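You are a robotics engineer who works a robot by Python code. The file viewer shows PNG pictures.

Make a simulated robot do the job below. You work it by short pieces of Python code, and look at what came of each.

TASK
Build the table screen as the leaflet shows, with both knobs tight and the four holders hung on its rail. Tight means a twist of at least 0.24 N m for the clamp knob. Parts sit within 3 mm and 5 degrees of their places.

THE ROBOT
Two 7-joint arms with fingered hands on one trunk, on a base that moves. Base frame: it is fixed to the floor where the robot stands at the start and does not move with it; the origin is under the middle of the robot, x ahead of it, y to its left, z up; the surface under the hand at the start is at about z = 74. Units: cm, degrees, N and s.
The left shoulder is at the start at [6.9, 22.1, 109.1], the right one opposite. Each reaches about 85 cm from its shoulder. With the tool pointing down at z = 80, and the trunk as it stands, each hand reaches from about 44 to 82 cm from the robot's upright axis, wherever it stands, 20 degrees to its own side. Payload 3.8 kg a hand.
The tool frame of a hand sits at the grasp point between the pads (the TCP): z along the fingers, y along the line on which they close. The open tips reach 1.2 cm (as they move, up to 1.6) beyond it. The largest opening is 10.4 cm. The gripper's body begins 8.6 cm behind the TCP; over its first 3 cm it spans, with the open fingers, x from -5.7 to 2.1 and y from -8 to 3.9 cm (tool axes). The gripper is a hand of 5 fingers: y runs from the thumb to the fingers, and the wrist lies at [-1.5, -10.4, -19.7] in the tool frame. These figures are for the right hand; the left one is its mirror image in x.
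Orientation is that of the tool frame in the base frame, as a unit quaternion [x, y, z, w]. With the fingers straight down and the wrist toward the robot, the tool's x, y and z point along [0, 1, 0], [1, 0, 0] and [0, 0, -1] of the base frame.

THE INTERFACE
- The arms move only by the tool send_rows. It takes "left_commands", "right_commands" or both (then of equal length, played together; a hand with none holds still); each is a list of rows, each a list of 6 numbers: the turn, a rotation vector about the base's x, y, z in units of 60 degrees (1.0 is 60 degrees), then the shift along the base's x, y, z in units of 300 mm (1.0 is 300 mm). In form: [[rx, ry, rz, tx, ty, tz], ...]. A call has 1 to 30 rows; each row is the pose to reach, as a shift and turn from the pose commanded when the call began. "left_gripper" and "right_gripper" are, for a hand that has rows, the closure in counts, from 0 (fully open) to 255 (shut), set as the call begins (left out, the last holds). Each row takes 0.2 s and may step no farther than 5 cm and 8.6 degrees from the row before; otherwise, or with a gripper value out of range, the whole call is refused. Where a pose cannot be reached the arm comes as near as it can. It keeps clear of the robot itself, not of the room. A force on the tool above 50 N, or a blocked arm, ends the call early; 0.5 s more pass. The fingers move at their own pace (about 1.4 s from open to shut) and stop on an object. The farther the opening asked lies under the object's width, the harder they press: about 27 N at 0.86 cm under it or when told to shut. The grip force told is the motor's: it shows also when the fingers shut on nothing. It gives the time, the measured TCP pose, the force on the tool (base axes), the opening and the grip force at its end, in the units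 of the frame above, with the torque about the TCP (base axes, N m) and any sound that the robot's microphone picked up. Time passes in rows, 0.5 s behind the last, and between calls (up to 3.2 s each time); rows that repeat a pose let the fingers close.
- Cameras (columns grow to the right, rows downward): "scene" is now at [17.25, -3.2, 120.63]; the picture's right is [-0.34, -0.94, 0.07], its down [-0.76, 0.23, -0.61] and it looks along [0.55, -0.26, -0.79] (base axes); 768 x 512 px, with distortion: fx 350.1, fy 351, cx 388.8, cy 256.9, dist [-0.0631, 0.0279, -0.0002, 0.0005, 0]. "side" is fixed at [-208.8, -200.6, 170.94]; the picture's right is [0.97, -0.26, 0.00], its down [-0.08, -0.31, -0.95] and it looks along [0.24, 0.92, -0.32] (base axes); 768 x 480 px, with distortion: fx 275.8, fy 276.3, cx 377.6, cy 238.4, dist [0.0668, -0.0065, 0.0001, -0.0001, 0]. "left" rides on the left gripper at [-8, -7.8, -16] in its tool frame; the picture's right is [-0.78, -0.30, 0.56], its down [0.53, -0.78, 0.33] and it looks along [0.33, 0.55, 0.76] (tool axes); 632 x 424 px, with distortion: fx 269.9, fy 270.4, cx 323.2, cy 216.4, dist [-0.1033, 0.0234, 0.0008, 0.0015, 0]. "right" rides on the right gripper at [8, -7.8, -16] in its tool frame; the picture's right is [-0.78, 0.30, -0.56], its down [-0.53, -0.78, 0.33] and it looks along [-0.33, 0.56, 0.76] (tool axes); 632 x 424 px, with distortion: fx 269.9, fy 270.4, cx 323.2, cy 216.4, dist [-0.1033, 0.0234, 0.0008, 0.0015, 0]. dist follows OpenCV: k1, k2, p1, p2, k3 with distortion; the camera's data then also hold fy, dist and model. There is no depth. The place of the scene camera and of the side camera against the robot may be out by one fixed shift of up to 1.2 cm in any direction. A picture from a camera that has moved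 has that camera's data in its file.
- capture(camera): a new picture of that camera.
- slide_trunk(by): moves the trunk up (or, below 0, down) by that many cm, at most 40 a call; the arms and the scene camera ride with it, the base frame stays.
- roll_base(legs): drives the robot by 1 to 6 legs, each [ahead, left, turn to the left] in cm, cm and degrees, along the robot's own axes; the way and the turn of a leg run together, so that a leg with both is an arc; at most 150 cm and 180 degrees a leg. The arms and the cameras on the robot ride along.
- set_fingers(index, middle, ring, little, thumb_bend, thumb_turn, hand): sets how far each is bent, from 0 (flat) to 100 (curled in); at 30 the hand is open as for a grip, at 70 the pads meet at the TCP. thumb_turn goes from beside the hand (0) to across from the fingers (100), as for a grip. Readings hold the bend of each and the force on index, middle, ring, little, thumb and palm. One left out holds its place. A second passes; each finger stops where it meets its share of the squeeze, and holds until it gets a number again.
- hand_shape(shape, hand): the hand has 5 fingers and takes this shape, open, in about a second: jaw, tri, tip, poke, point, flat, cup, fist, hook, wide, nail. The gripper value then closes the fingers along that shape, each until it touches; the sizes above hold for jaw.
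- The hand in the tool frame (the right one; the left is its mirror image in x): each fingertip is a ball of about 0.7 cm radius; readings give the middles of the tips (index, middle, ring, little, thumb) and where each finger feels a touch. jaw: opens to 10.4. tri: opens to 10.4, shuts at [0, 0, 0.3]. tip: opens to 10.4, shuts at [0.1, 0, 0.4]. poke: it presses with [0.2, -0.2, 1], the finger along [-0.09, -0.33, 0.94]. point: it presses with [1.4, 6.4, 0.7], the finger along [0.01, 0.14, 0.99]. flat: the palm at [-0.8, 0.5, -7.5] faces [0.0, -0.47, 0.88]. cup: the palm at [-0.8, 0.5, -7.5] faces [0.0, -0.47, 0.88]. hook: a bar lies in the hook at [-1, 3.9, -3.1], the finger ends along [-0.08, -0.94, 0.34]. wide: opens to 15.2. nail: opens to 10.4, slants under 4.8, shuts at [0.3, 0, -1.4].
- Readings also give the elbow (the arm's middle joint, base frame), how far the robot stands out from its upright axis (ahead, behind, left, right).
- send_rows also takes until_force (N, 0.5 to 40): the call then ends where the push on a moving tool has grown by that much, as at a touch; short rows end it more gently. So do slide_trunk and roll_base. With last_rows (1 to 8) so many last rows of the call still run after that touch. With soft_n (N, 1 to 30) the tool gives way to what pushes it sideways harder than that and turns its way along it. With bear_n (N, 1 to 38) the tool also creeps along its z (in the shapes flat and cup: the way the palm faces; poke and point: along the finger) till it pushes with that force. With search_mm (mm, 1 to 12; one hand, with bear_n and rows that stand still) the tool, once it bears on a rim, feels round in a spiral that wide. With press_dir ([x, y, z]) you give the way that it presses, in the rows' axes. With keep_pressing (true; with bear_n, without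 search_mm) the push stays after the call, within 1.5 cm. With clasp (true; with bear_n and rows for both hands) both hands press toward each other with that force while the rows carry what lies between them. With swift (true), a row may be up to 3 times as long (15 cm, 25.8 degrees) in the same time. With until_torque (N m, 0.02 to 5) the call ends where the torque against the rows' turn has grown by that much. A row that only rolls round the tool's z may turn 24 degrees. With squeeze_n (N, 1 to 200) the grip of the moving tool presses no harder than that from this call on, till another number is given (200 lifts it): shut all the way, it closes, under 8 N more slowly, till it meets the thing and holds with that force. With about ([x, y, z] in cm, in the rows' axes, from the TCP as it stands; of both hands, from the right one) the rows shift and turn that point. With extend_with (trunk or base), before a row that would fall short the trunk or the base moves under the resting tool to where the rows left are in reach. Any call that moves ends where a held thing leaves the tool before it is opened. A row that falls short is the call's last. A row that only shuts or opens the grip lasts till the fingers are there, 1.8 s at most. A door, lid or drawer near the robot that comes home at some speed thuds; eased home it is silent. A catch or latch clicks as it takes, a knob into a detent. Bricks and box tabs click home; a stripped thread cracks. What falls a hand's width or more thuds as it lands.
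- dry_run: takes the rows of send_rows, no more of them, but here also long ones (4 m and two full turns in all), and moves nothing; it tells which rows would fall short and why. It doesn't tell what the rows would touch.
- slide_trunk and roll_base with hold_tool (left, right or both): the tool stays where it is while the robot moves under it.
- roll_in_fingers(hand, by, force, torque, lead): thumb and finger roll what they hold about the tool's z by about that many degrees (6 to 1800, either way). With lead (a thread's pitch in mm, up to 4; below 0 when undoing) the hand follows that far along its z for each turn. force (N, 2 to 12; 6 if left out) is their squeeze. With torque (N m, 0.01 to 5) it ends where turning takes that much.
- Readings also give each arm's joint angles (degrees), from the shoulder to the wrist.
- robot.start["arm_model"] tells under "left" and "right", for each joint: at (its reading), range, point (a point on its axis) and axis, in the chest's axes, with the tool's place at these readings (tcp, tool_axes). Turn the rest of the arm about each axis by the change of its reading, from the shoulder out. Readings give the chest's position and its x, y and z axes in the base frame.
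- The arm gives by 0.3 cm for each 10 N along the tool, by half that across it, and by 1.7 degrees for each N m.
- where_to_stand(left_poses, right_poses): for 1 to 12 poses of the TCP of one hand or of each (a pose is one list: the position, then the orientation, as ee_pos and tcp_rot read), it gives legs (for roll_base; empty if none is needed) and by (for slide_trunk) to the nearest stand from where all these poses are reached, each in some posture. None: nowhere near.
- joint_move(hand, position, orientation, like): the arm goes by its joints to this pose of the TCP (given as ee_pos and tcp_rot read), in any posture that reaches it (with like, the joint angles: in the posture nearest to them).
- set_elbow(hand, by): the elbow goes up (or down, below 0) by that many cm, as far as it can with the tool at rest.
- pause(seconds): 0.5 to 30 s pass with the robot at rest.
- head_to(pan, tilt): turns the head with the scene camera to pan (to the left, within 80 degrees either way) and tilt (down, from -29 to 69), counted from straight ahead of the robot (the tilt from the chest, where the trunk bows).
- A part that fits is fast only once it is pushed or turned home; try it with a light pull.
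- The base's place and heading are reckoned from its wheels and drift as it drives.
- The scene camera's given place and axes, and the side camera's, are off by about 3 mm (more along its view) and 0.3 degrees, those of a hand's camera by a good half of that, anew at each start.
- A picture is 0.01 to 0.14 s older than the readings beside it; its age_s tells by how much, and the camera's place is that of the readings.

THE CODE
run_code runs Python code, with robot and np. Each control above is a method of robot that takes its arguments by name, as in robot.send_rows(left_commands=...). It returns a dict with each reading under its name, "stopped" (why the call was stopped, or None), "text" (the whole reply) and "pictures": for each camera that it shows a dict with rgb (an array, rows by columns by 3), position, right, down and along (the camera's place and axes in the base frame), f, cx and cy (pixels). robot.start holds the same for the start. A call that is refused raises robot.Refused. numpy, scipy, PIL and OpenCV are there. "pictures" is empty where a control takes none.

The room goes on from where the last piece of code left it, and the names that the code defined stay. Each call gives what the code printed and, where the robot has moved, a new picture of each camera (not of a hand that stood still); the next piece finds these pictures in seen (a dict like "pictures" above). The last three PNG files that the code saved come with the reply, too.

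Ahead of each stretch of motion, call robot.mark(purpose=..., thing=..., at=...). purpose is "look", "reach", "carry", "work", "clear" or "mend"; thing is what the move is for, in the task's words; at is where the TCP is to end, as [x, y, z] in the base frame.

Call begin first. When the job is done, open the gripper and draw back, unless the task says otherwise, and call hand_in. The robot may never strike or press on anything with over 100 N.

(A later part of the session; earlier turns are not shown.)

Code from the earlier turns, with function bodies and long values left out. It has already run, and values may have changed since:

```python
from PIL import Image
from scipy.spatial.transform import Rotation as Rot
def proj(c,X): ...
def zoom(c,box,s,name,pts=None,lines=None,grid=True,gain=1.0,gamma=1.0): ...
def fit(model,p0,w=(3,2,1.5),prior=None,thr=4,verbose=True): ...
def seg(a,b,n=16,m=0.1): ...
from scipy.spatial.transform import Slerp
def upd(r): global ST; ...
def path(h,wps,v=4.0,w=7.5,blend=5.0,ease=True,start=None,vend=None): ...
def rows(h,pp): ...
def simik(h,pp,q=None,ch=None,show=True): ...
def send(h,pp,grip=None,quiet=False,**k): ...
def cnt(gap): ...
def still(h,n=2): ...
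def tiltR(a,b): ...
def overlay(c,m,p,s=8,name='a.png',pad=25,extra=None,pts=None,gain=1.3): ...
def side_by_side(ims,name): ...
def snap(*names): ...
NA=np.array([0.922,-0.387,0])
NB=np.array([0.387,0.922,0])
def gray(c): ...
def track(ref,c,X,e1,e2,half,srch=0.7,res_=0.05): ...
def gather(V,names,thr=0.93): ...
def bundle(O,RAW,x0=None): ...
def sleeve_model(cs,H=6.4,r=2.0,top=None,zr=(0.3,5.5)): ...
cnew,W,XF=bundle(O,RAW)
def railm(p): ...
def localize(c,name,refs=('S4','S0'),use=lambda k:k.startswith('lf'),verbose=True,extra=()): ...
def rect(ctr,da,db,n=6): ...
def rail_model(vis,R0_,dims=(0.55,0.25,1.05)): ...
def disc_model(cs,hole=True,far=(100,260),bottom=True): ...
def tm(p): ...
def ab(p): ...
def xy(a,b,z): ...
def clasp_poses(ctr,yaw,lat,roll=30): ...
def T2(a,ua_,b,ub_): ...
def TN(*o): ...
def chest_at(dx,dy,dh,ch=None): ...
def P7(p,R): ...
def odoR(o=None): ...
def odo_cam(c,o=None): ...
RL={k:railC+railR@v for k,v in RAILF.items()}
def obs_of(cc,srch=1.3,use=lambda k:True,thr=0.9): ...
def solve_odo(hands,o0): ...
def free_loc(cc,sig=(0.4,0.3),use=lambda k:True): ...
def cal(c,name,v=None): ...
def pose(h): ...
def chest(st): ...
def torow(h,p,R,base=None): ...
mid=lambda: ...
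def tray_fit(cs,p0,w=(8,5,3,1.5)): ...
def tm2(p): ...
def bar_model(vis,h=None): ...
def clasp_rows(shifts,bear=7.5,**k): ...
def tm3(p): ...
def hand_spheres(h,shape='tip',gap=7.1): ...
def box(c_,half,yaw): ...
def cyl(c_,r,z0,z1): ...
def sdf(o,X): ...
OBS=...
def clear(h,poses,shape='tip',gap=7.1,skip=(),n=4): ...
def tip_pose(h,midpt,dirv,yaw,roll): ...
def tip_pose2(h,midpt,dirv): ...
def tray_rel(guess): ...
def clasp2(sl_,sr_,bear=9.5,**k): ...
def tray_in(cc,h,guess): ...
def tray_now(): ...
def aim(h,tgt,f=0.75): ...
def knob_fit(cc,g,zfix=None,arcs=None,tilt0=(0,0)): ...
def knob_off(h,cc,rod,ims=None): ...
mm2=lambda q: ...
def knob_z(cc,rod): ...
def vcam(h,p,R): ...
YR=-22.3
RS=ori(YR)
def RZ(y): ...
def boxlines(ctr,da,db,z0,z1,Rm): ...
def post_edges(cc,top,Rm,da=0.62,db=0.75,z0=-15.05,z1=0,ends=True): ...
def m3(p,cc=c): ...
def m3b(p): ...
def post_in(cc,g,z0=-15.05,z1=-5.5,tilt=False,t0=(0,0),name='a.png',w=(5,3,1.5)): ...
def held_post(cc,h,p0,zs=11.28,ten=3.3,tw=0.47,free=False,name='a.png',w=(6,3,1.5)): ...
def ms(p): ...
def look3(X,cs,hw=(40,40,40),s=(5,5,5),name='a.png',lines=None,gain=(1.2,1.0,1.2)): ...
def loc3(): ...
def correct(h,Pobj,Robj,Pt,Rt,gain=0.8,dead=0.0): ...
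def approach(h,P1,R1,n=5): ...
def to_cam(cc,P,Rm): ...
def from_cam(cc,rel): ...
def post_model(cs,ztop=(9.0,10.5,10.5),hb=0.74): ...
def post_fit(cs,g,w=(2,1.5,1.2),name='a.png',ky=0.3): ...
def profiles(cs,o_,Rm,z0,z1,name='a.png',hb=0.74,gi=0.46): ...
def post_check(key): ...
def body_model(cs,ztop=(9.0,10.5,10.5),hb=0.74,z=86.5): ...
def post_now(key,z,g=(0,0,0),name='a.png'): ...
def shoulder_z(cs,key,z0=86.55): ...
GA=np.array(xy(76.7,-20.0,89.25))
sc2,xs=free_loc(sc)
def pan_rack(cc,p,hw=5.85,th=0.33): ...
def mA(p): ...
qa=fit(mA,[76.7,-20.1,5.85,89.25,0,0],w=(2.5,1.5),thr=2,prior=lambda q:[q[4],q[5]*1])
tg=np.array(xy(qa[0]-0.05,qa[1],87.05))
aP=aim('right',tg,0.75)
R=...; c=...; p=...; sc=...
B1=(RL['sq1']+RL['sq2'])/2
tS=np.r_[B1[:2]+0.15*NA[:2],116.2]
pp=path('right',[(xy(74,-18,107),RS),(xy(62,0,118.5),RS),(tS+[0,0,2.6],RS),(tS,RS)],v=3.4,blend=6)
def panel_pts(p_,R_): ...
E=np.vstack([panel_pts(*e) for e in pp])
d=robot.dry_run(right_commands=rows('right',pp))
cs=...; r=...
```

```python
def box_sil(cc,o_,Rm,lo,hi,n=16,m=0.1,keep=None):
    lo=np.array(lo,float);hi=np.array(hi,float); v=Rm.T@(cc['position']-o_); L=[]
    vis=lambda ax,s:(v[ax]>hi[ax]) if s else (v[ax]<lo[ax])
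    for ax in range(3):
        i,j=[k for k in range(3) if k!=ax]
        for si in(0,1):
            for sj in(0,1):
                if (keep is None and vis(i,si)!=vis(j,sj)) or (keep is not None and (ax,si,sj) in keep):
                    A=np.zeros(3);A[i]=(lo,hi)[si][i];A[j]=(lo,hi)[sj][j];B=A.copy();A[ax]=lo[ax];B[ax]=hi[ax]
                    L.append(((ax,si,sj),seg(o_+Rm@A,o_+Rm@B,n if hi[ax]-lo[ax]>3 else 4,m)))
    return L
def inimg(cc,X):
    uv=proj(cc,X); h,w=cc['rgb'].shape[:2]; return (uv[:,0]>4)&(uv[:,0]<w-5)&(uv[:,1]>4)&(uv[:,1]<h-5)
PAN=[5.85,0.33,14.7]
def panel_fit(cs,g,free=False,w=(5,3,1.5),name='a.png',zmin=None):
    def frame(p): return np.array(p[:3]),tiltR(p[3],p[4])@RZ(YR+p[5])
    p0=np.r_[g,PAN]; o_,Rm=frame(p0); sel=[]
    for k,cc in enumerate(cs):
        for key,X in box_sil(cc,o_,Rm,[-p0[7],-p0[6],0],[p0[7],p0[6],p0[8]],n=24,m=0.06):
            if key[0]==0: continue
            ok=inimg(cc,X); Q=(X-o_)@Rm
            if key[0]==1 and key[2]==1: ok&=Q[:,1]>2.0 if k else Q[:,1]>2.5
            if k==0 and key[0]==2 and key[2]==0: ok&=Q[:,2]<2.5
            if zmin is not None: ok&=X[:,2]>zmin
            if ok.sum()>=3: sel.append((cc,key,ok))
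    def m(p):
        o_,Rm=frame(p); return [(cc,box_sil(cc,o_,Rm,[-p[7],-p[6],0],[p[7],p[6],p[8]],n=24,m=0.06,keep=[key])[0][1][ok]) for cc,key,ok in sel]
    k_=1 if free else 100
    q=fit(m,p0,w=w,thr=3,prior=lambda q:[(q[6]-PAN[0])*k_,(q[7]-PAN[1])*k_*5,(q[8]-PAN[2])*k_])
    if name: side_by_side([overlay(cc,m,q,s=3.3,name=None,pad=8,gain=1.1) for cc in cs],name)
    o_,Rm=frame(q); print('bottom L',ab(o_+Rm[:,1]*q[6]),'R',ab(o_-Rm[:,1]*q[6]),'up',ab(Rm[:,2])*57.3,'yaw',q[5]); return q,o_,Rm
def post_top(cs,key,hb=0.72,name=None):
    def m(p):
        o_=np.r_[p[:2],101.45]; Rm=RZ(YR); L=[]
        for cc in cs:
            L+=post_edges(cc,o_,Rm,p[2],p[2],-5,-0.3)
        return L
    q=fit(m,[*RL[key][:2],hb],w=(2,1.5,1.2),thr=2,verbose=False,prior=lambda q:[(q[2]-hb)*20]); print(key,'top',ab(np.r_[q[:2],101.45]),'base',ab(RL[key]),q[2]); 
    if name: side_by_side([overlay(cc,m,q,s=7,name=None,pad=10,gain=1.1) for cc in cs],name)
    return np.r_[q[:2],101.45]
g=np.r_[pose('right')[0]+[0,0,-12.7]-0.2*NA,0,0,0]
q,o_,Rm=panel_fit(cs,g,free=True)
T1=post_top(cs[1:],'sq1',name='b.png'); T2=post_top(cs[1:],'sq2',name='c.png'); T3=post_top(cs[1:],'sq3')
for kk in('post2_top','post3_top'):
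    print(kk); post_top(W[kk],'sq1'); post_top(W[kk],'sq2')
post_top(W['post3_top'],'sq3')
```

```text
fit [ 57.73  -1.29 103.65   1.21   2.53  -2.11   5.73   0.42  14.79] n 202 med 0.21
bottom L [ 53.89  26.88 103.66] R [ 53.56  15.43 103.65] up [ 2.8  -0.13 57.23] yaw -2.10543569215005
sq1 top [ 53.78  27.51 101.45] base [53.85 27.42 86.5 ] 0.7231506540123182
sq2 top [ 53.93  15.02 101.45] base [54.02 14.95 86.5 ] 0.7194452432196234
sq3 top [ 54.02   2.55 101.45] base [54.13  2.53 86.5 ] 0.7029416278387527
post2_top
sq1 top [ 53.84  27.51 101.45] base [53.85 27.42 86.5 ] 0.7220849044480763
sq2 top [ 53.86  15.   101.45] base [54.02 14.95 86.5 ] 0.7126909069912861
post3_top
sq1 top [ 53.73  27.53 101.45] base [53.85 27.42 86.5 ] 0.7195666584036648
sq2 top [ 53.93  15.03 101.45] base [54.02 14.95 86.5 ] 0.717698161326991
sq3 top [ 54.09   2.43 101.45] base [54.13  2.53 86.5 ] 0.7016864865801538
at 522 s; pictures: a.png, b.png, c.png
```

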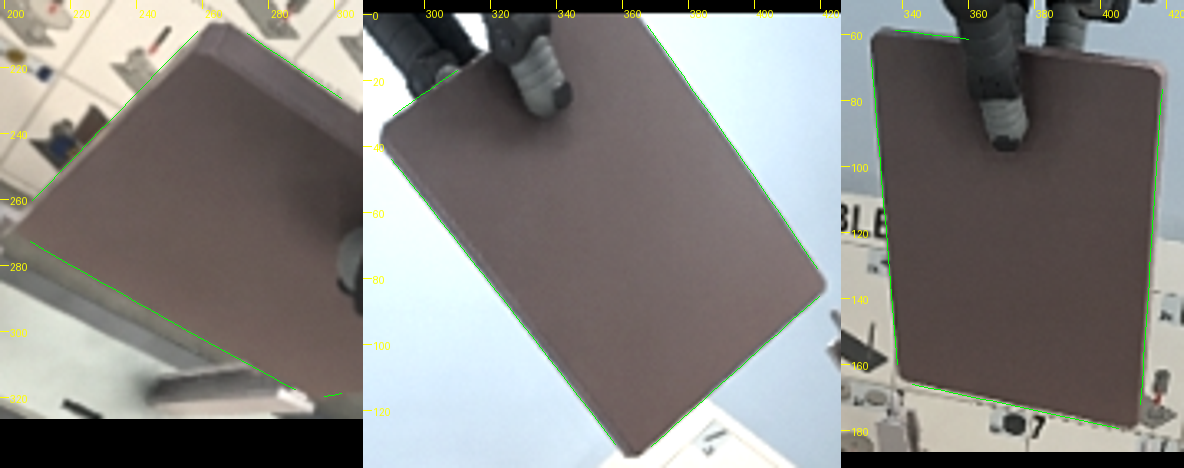

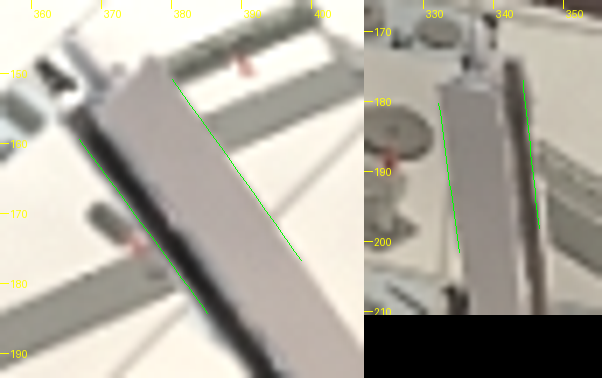

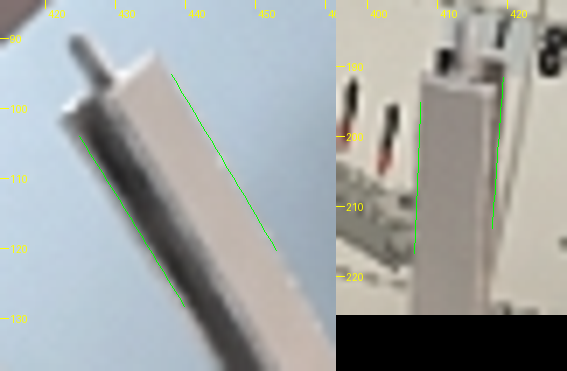

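```python
PAN=[5.78,0.40,14.78]
B1t=np.array(xy(53.9,21.22,101.45))
P1,R1=correct('right',o_,Rm,B1t+[0,0,1.45],RZ(YR),0.85)
print(P1-pose('right')[0])
r=send('right',approach('right',P1,R1,4),until_force=2.5)
cs=loc3(); q,o_,Rm=panel_fit(cs,np.r_[B1t+[0,0,1.45],0,0,0],w=(3,2,1.5))
def ends_view(cs,keys,name='b.png',lines=None):
    ims=[]
    for key in keys:
        row=[]
        for cc in cs:
            u_,v_=proj(cc,RL[key]+[0,0,15.3])[0].astype(int); row.append(zoom(cc,(u_-17,v_-15,u_+17,v_+15),12,None,gain=1.05,lines=None if lines is None else [proj(cc,e) for e in lines]))
        im=Image.new('RGB',(sum(i.width for i in row),row[0].height)); x=0
        for i in row: im.paste(i,(x,0)); x+=i.width
        ims.append(im)
    o=Image.new('RGB',(ims[0].width,sum(i.height for i in ims))); y=0
    for i in ims: o.paste(i,(0,y)); y+=i.height
    o.save(name)
ends_view(cs,('sq1','sq2'))
```

```text
[-0.41  0.26 -0.74]
t 523.0 stopped: None
  right [ 57.81  -1.16 115.58] z [ 0.05 -0.02 -1.  ] y [ 0.94 -0.35  0.05] F [-0.1, 0.4, -0.3] M [0.03, 0.02, 0.02] gap 0.29 grip 15.6 ff [7.7, 6.9, 0.0, 0.0, 14.4, 0.0]
   q [111.4, 10.2, -86.8, 76.1, 64.7, -93.9, 79.3] tips [[0.87, 0.75, 0.34], [-0.95, 0.57, 0.4], [-2.52, -0.38, -6.49], [-3.76, -0.49, -7.09], [-0.02, -1.13, 0.27]]
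   right_touch : [[0.86, 0.21, 0.41], [-1.01, 0.18, 0.4], None, None, [-0.01, -0.63, 0.35]]
   right joints allow a turn about the tool's z of : [60.0, -120.0]
loc 59 4 [-0.15 -0.15  0.04 -0.   -0.25  0.24] | loc 46 4 [ 0.1  -0.12 -0.11  0.07  0.1   0.16] | loc 58 4 [-0.   -0.02 -0.01  0.01 -0.01  0.01] | 
fit [ 57.66  -1.4  102.8   -0.01   0.73   0.36   5.76   0.4   14.78] n 198 med 0.13
bottom L [ 53.62  26.79 102.77] R [ 53.78  15.26 102.83] up [ 0.67  0.29 57.3 ] yaw 0.3599188602844629
at 523 s; pictures: scene, right, side, a.png, b.png
```

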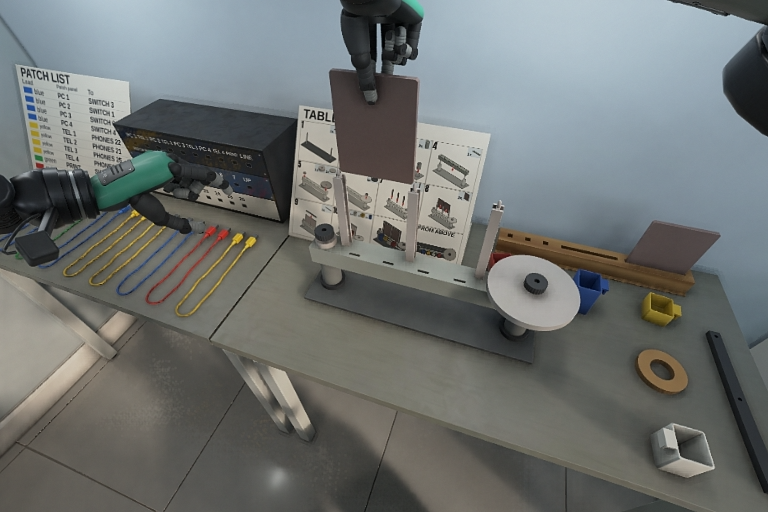

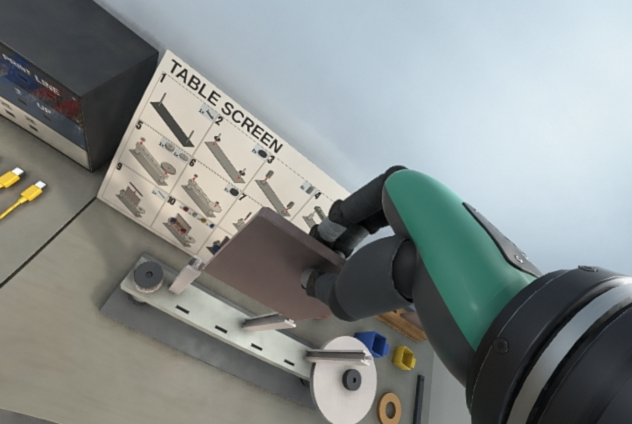

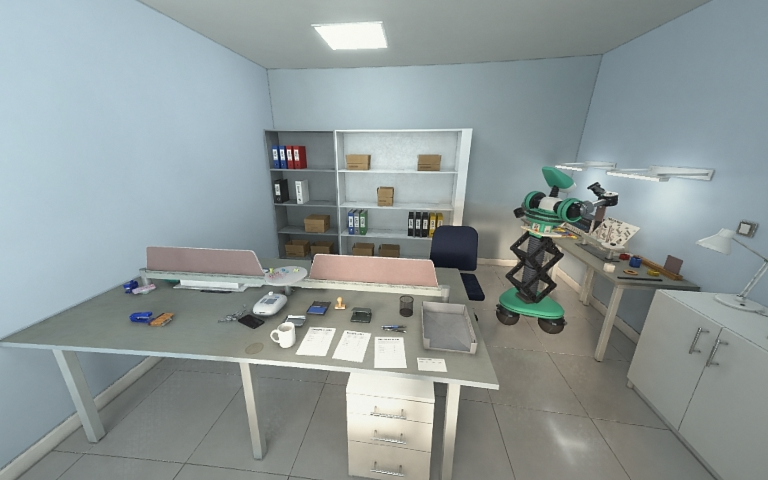

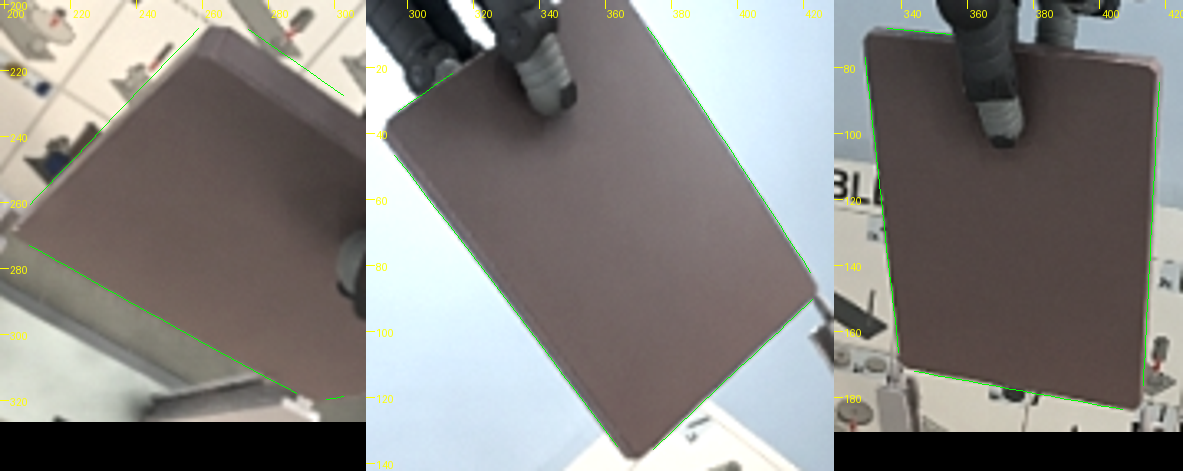

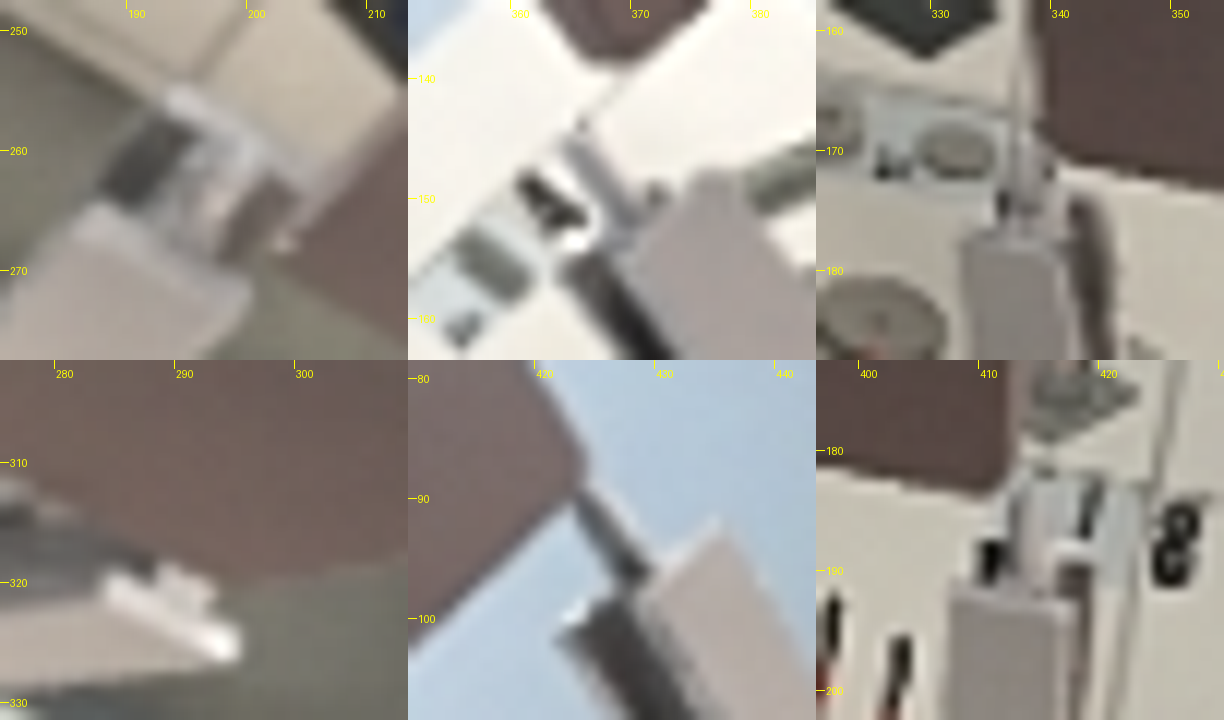

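```python
p,R=pose('right'); dR=Rot.from_rotvec(np.radians(-0.4)*NB).as_matrix(); d_=0.08*NA+0.16*NB
r=send('right',[(p+d_,dR@R),(p+d_-[0,0,0.2],dR@R),(p+d_-[0,0,0.5],dR@R),(p+d_-[0,0,0.8],dR@R),(p+d_-[0,0,1.0],dR@R)],until_force=2.5)
cs=loc3(); q,o_,Rm=panel_fit(cs,np.r_[B1t+[0,0,0.35],0,0,0],w=(3,2,1.5))
ends_view(cs,('sq1','sq2'))
```

```text
t 524.4 stopped: None
  right [ 57.92  -1.09 114.49] z [ 0.05 -0.02 -1.  ] y [ 0.94 -0.35  0.06] F [-0.2, 1.4, -0.3] M [0.0, -0.04, -0.02] gap 0.29 grip 16.0 ff [7.6, 7.1, 0.1, 0.0, 14.5, 0.1]
   q [110.4, 10.3, -87.4, 76.9, 63.6, -93.2, 80.4] tips [[0.82, 0.54, 0.36], [-0.95, 0.57, 0.4], [-2.52, -0.38, -6.49], [-3.76, -0.49, -7.09], [-0.16, -1.11, 0.18]]
   right_touch : [[0.75, 0.18, 0.42], [-1.13, 0.26, 0.46], None, None, [-0.05, -0.57, 0.33]]
   right joints allow a turn about the tool's z of : [60.0, -120.0]
loc 58 4 [ 0.   -0.15 -0.09  0.05 -0.01  0.17] | loc 45 4 [ 0.11 -0.1  -0.1   0.07  0.12  0.15] | loc 58 4 [-0.02  0.03 -0.04 -0.02 -0.03 -0.  ] | 
fit [ 57.98  -1.29 101.74  -0.32  -0.19   0.45   5.76   0.4   14.78] n 201 med 0.14
bottom L [ 53.86  27.01 101.72] R [ 54.05  15.49 101.77] up [-0.3   0.22 57.3 ] yaw 0.45460314596721946
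at 524 s; pictures: scene, right, side, a.png, b.png
```

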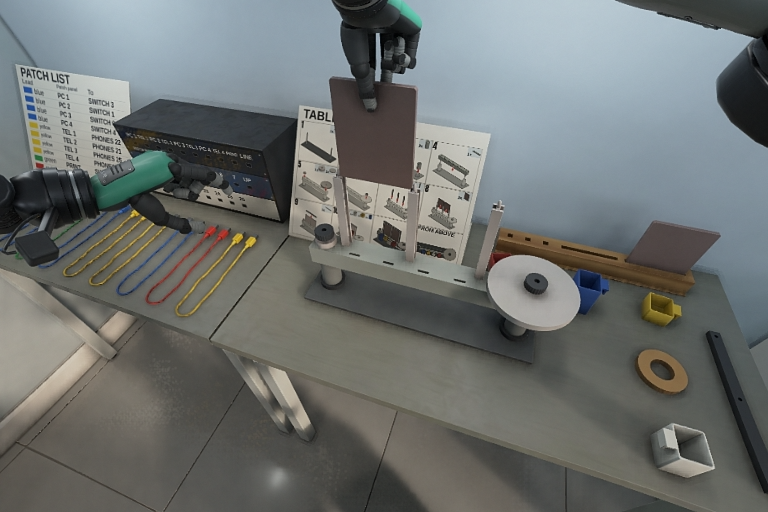

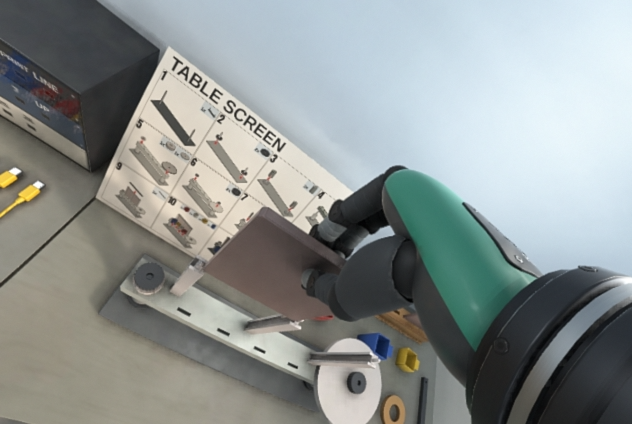

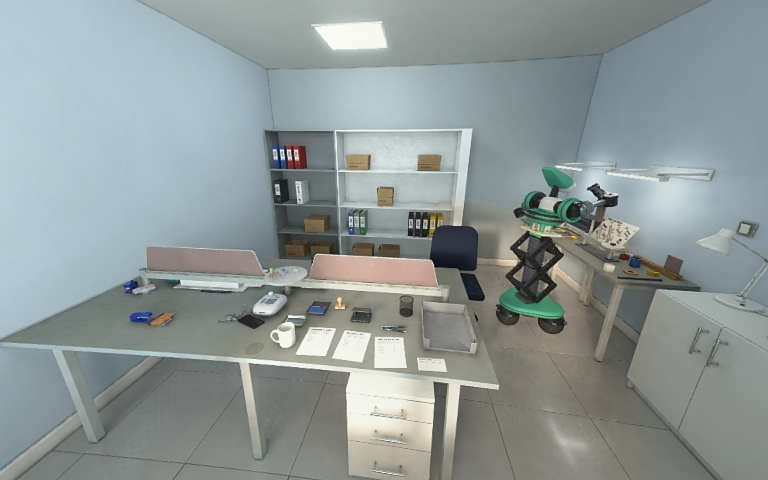

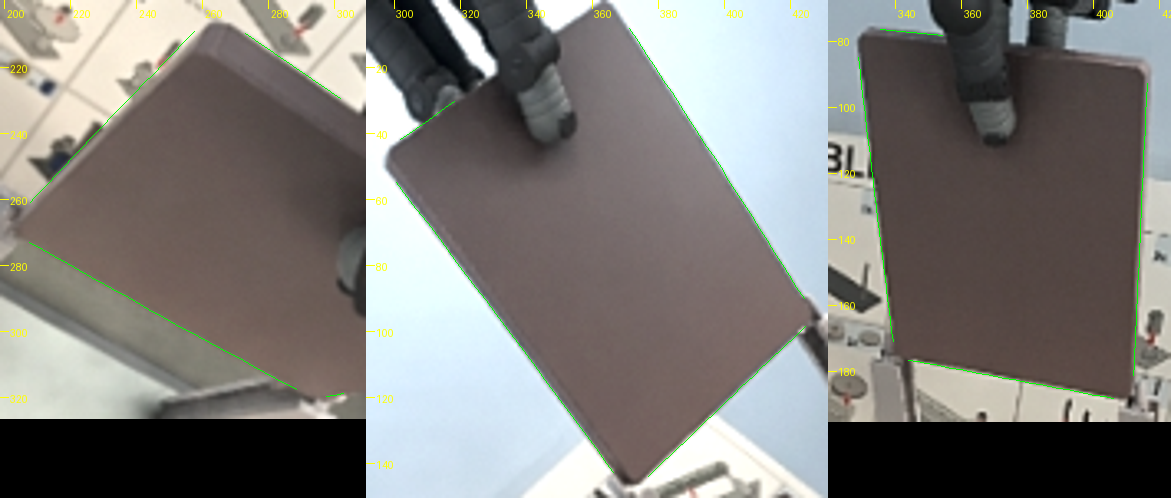

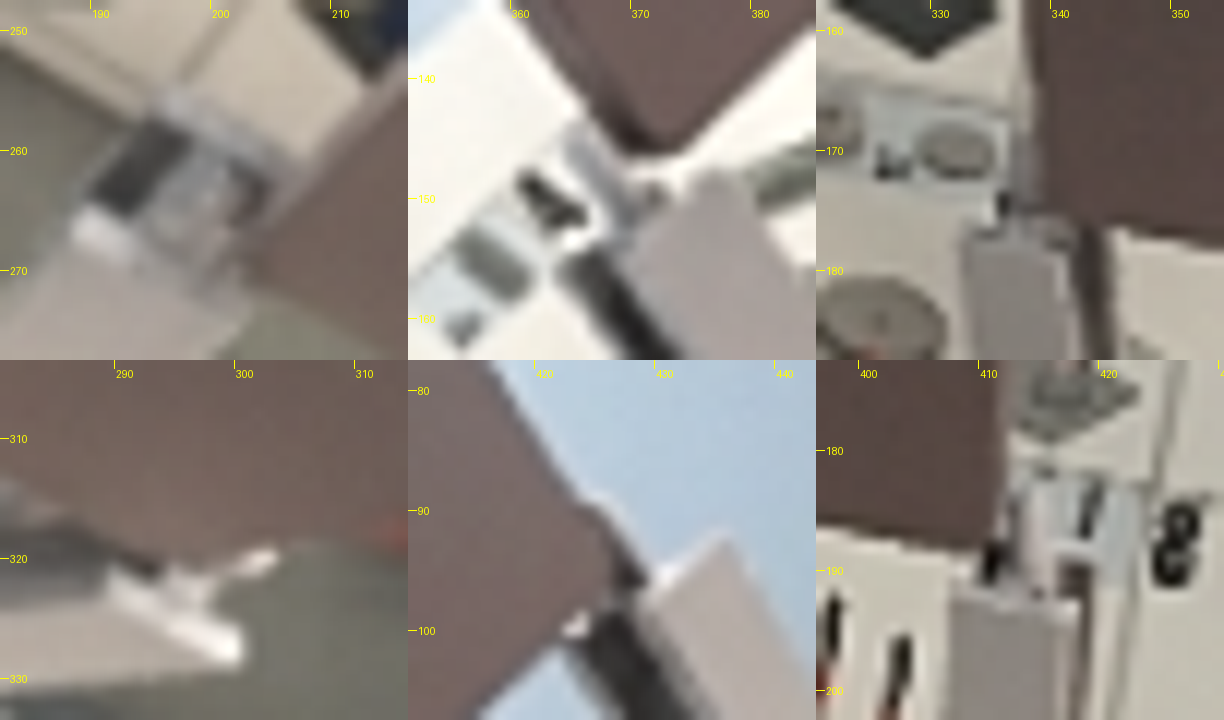

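```python
p,R=pose('right'); zseat=p[2]-(o_[2]-86.5); print(zseat)
d_=-0.04*NA-0.02*NB
r=send('right',[(p+d_-[0,0,z],R) for z in(0.12,0.26,0.42,0.6,0.85,1.2,1.6,2.1,2.6)],until_force=3)
if r['stopped'] is None:
    p,R=pose('right'); togo=p[2]-zseat
    zs=list(np.arange(0.5,togo-0.6,0.5))+[togo-0.4,togo-0.15,togo+0.1,togo+0.35,togo+0.6]
    print(len(zs))
    r=send('right',[(p-[0,0,z],R) for z in zs],until_force=6)
print('left to go',pose('right')[0][2]-zseat)
cs=loc3(); ends_view(cs,('sq1','sq2'))
```

```text
99.2457906858087
t 526.0 stopped: stopped in row 6 (right hand): the force on the tool changed by as much as was asked; the commanded pose now lies on the row's line, as far along as the tool got
  right [ 57.87  -1.04 114.14] z [ 0.05 -0.03 -1.  ] y [ 0.94 -0.35  0.06] F [-0.4, -0.3, 1.5] M [-0.04, 0.02, 0.0] gap 0.18 grip 16.0 ff [6.2, 7.6, 0.0, 0.0, 13.7, 0.0]
   q [110.0, 10.7, -87.4, 77.6, 63.2, -93.2, 80.7] tips [[0.87, 0.53, 0.35], [-0.65, 0.5, 0.31], [-2.52, -0.38, -6.49], [-3.76, -0.49, -7.09], [-0.14, -0.9, 0.16]]
   right_touch : [[0.65, 0.23, 0.3], [-0.82, 0.23, 0.26], None, None, [-0.07, -0.58, 0.2]]
   right joints allow a turn about the tool's z of : [60.0, -120.0]
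   stopped in row 6 (right hand) : the force on the tool changed by as much as was asked; the commanded pose now lies on the row's line, as far along as the tool got
left to go 14.8942093141913
loc 59 4 [-0.15 -0.24 -0.05  0.13 -0.13  0.14] | loc 44 4 [ 0.17 -0.05 -0.09  0.06  0.17  0.08] | loc 55 4 [ 0.01 -0.02 -0.01  0.01 -0.    0.02] |
at 526 s; pictures: scene, right, side, b.png
```

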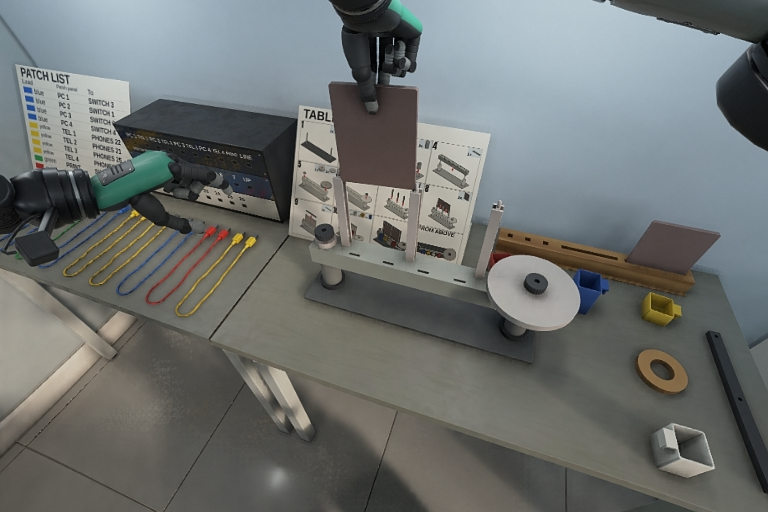

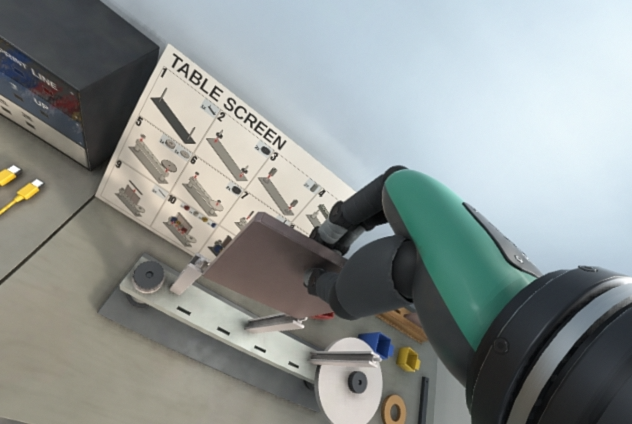

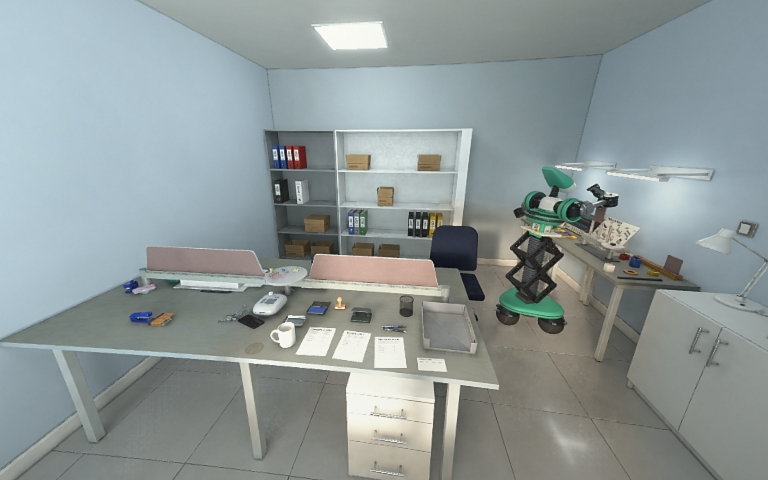

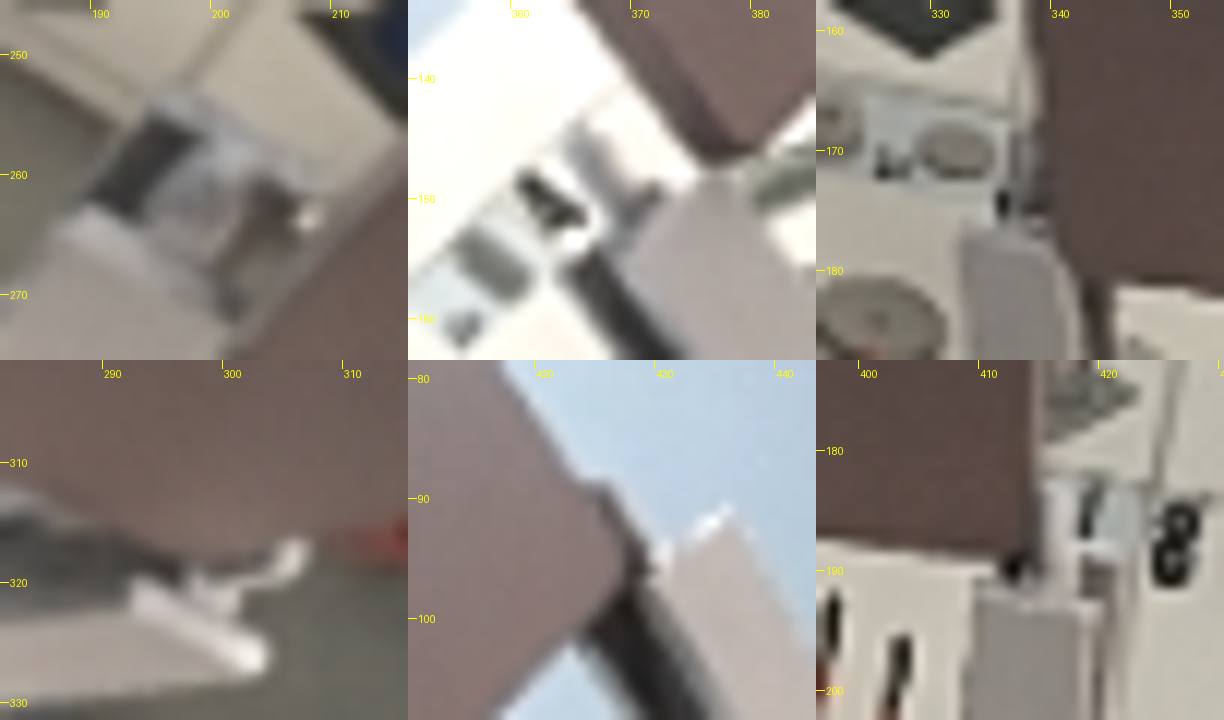

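```python
q,o_,Rm=panel_fit(cs,np.r_[B1t+[0,0,0.05]-0.4*NA-0.35*NB,-1,1.5,4],w=(5,3,1.5))
T1=post_top(cs[1:],'sq1'); 
def post_top2(cs,key,g,hb=0.72,name=None):
    def m(p):
        top=np.r_[p[:2],101.45]; ax=top-RL[key]; ax/=np.linalg.norm(ax); Rm=Rot.from_rotvec(np.cross([0,0,1],ax)).as_matrix()@RZ(YR); L=[]
        for cc in cs: L+=post_edges(cc,top,Rm,hb,hb,-12,-0.5)
        return L
    q=fit(m,g[:2],w=(2,1.5,1.2),thr=2,verbose=False); print(key,'top',ab(np.r_[q[:2],101.45]),'base',ab(RL[key]))
    if name: side_by_side([overlay(cc,m,q,s=7,name=None,pad=10,gain=1.1) for cc in cs],name)
    return np.r_[q[:2],101.45]
T2=post_top2(cs[1:],'sq2',RL['sq2']-0.3*NB,name='b.png')
c=W['Rp3']; zoom(c,(195,205,235,243),26,'c.png',gain=0.95)
```

```text
fit [ 57.71  -1.6  101.41  -1.2    0.8    4.88   5.78   0.4   14.78] n 207 med 0.18
bottom L [ 53.29  26.61 101.27] R [ 54.37  15.11 101.55] up [ 0.28  1.42 57.28] yaw 4.875710850389058
sq1 top [ 53.81  27.52 101.45] base [53.85 27.42 86.5 ] 0.7266265354692736
sq2 top [ 54.    14.78 101.45] base [54.02 14.95 86.5 ]
at 526 s; pictures: a.png, b.png, c.png
```

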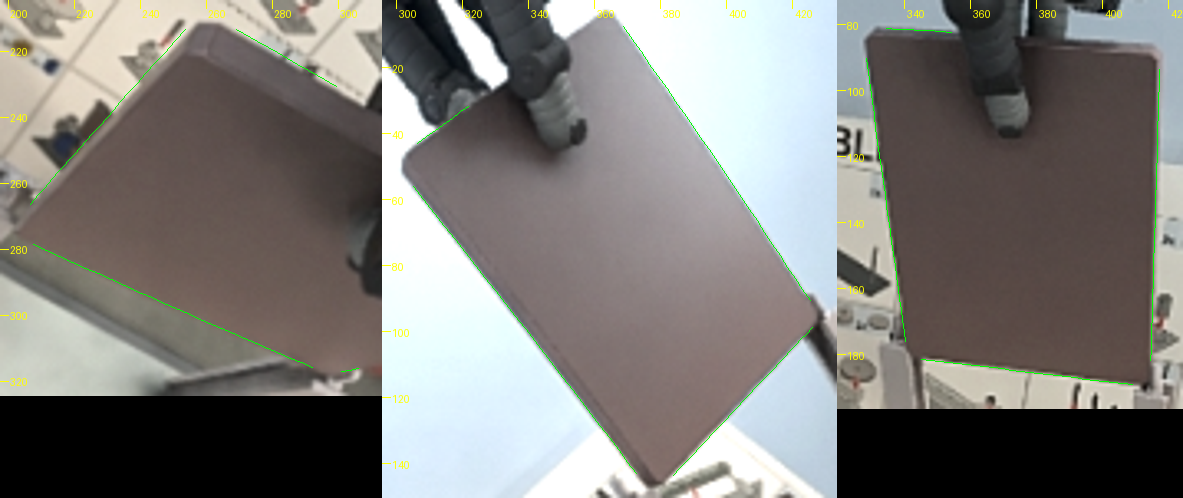

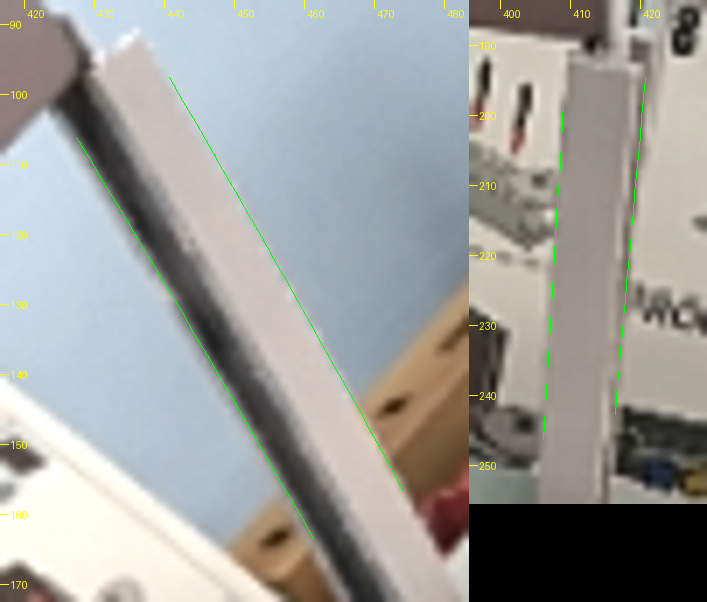

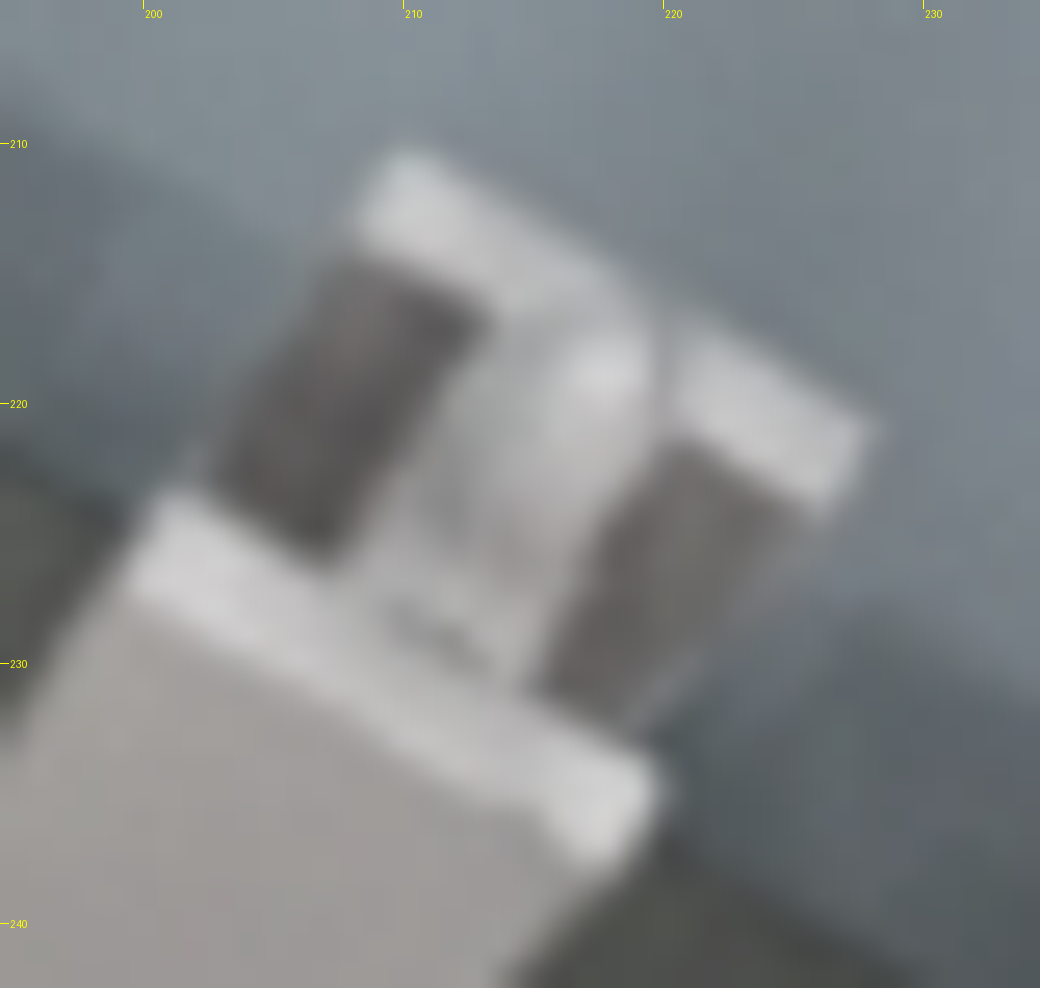

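```python
robot.mark(purpose='mend',thing='panel',at=[float(v) for v in xy(51,21.2,114.5)])
TP=14
def Rpitch(t): return Rot.from_rotvec(np.radians(-t)*RZ(YR)[:,1]).as_matrix()@RZ(YR)   # top toward the robot
def edge_target(Bt,t,da,dz):
    Rt=Rpitch(t); return Bt+RZ(YR)@[da,0,dz]+Rt@[0.4,0,0],Rt       # bottom centre for a front edge at (da,dz)
Pt,Rt=edge_target(B1t,TP,-0.08,1.4); print(ab(Rt[:,2]))
P1,R1=correct('right',o_,Rm,Pt,Rt,0.9)
p,R=pose('right'); p_up=p+[0,0,1.4]
# turn about the bottom edge
rel_b=R.T@(o_-p); sl=Slerp([0,1],Rot.from_matrix([R,R1])); b0=o_+[0,0,1.4]; b1=P1+R1@rel_b
pp=[(p+[0,0,0.6],R),(p_up,R)]+[(b0+(b1-b0)*f-sl(f).as_matrix()@rel_b,sl(f).as_matrix()) for f in(0.12,0.35,0.65,0.88,1)]
d=robot.dry_run(right_commands=rows('right',pp)); print(d['text'][:40])
r=send('right',pp)
cs=loc3(); rv=np.degrees(Rot.from_matrix(Rt@RZ(YR).T).as_rotvec())
q,o_,Rm=panel_fit(cs,np.r_[Pt,rv[0],rv[1],0],w=(5,3,1.5))
def edge_report(o_,Rm):
    e=[ab(o_+Rm@[-0.4,s_*5.78,0]) for s_ in(1,-1)]; print('front edge L',e[0],'R',e[1]); return e
edge_report(o_,Rm); T1=post_top2(cs[1:],'sq1',RL['sq1']); T2=post_top2(cs[1:],'sq2',RL['sq2']); ends_view(cs,('sq1','sq2'))
```

```text
[-0.24 -0.    0.97]
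every row is in reach
right fingertips a
t 527.9 stopped: None
  right [ 55.3   -0.08 115.2 ] z [ 0.29 -0.1  -0.95] y [ 0.86 -0.41  0.3 ] F [0.1, 0.5, -0.8] M [0.03, 0.02, 0.02] gap 0.21 grip 15.6 ff [6.6, 6.0, 0.1, 0.1, 13.0, 0.0]
   q [112.4, 10.8, -90.9, 90.9, 52.6, -99.2, 96.5] tips [[0.75, 0.57, 0.42], [-0.98, 0.5, 0.26], [-2.52, -0.38, -6.49], [-3.76, -0.49, -7.09], [0.02, -0.9, 0.15]]
   right_touch : [[0.87, 0.33, 0.41], [-0.99, 0.19, 0.35], None, None, [-0.13, -0.71, 0.1]]
   right joints allow a turn about the tool's z of : [70.0, -170.0]
loc 57 4 [ 0.02 -0.12  0.06  0.12 -0.11  0.11] | loc 46 4 [ 0.1  -0.09 -0.07  0.07  0.15  0.13] | loc 59 4 [-0.02  0.02 -0.03 -0.01 -0.02 -0.  ] | 
fit [ 58.1   -0.8  102.89  -2.87 -12.15  -0.36   5.72   0.4   14.78] n 201 med 0.15
bottom L [ 53.84  27.46 103.09] R [ 53.91  16.03 102.69] up [-12.21  -2.04  55.95] yaw -0.35878736222034396
front edge L [ 53.45  27.52 103.01] R [ 53.52  15.97 102.6 ]
sq1 top [ 53.75  27.57 101.45] base [53.85 27.42 86.5 ]
sq2 top [ 53.87  15.03 101.45] base [54.02 14.95 86.5 ]
at 528 s; pictures: scene, right, side, a.png, b.png
```

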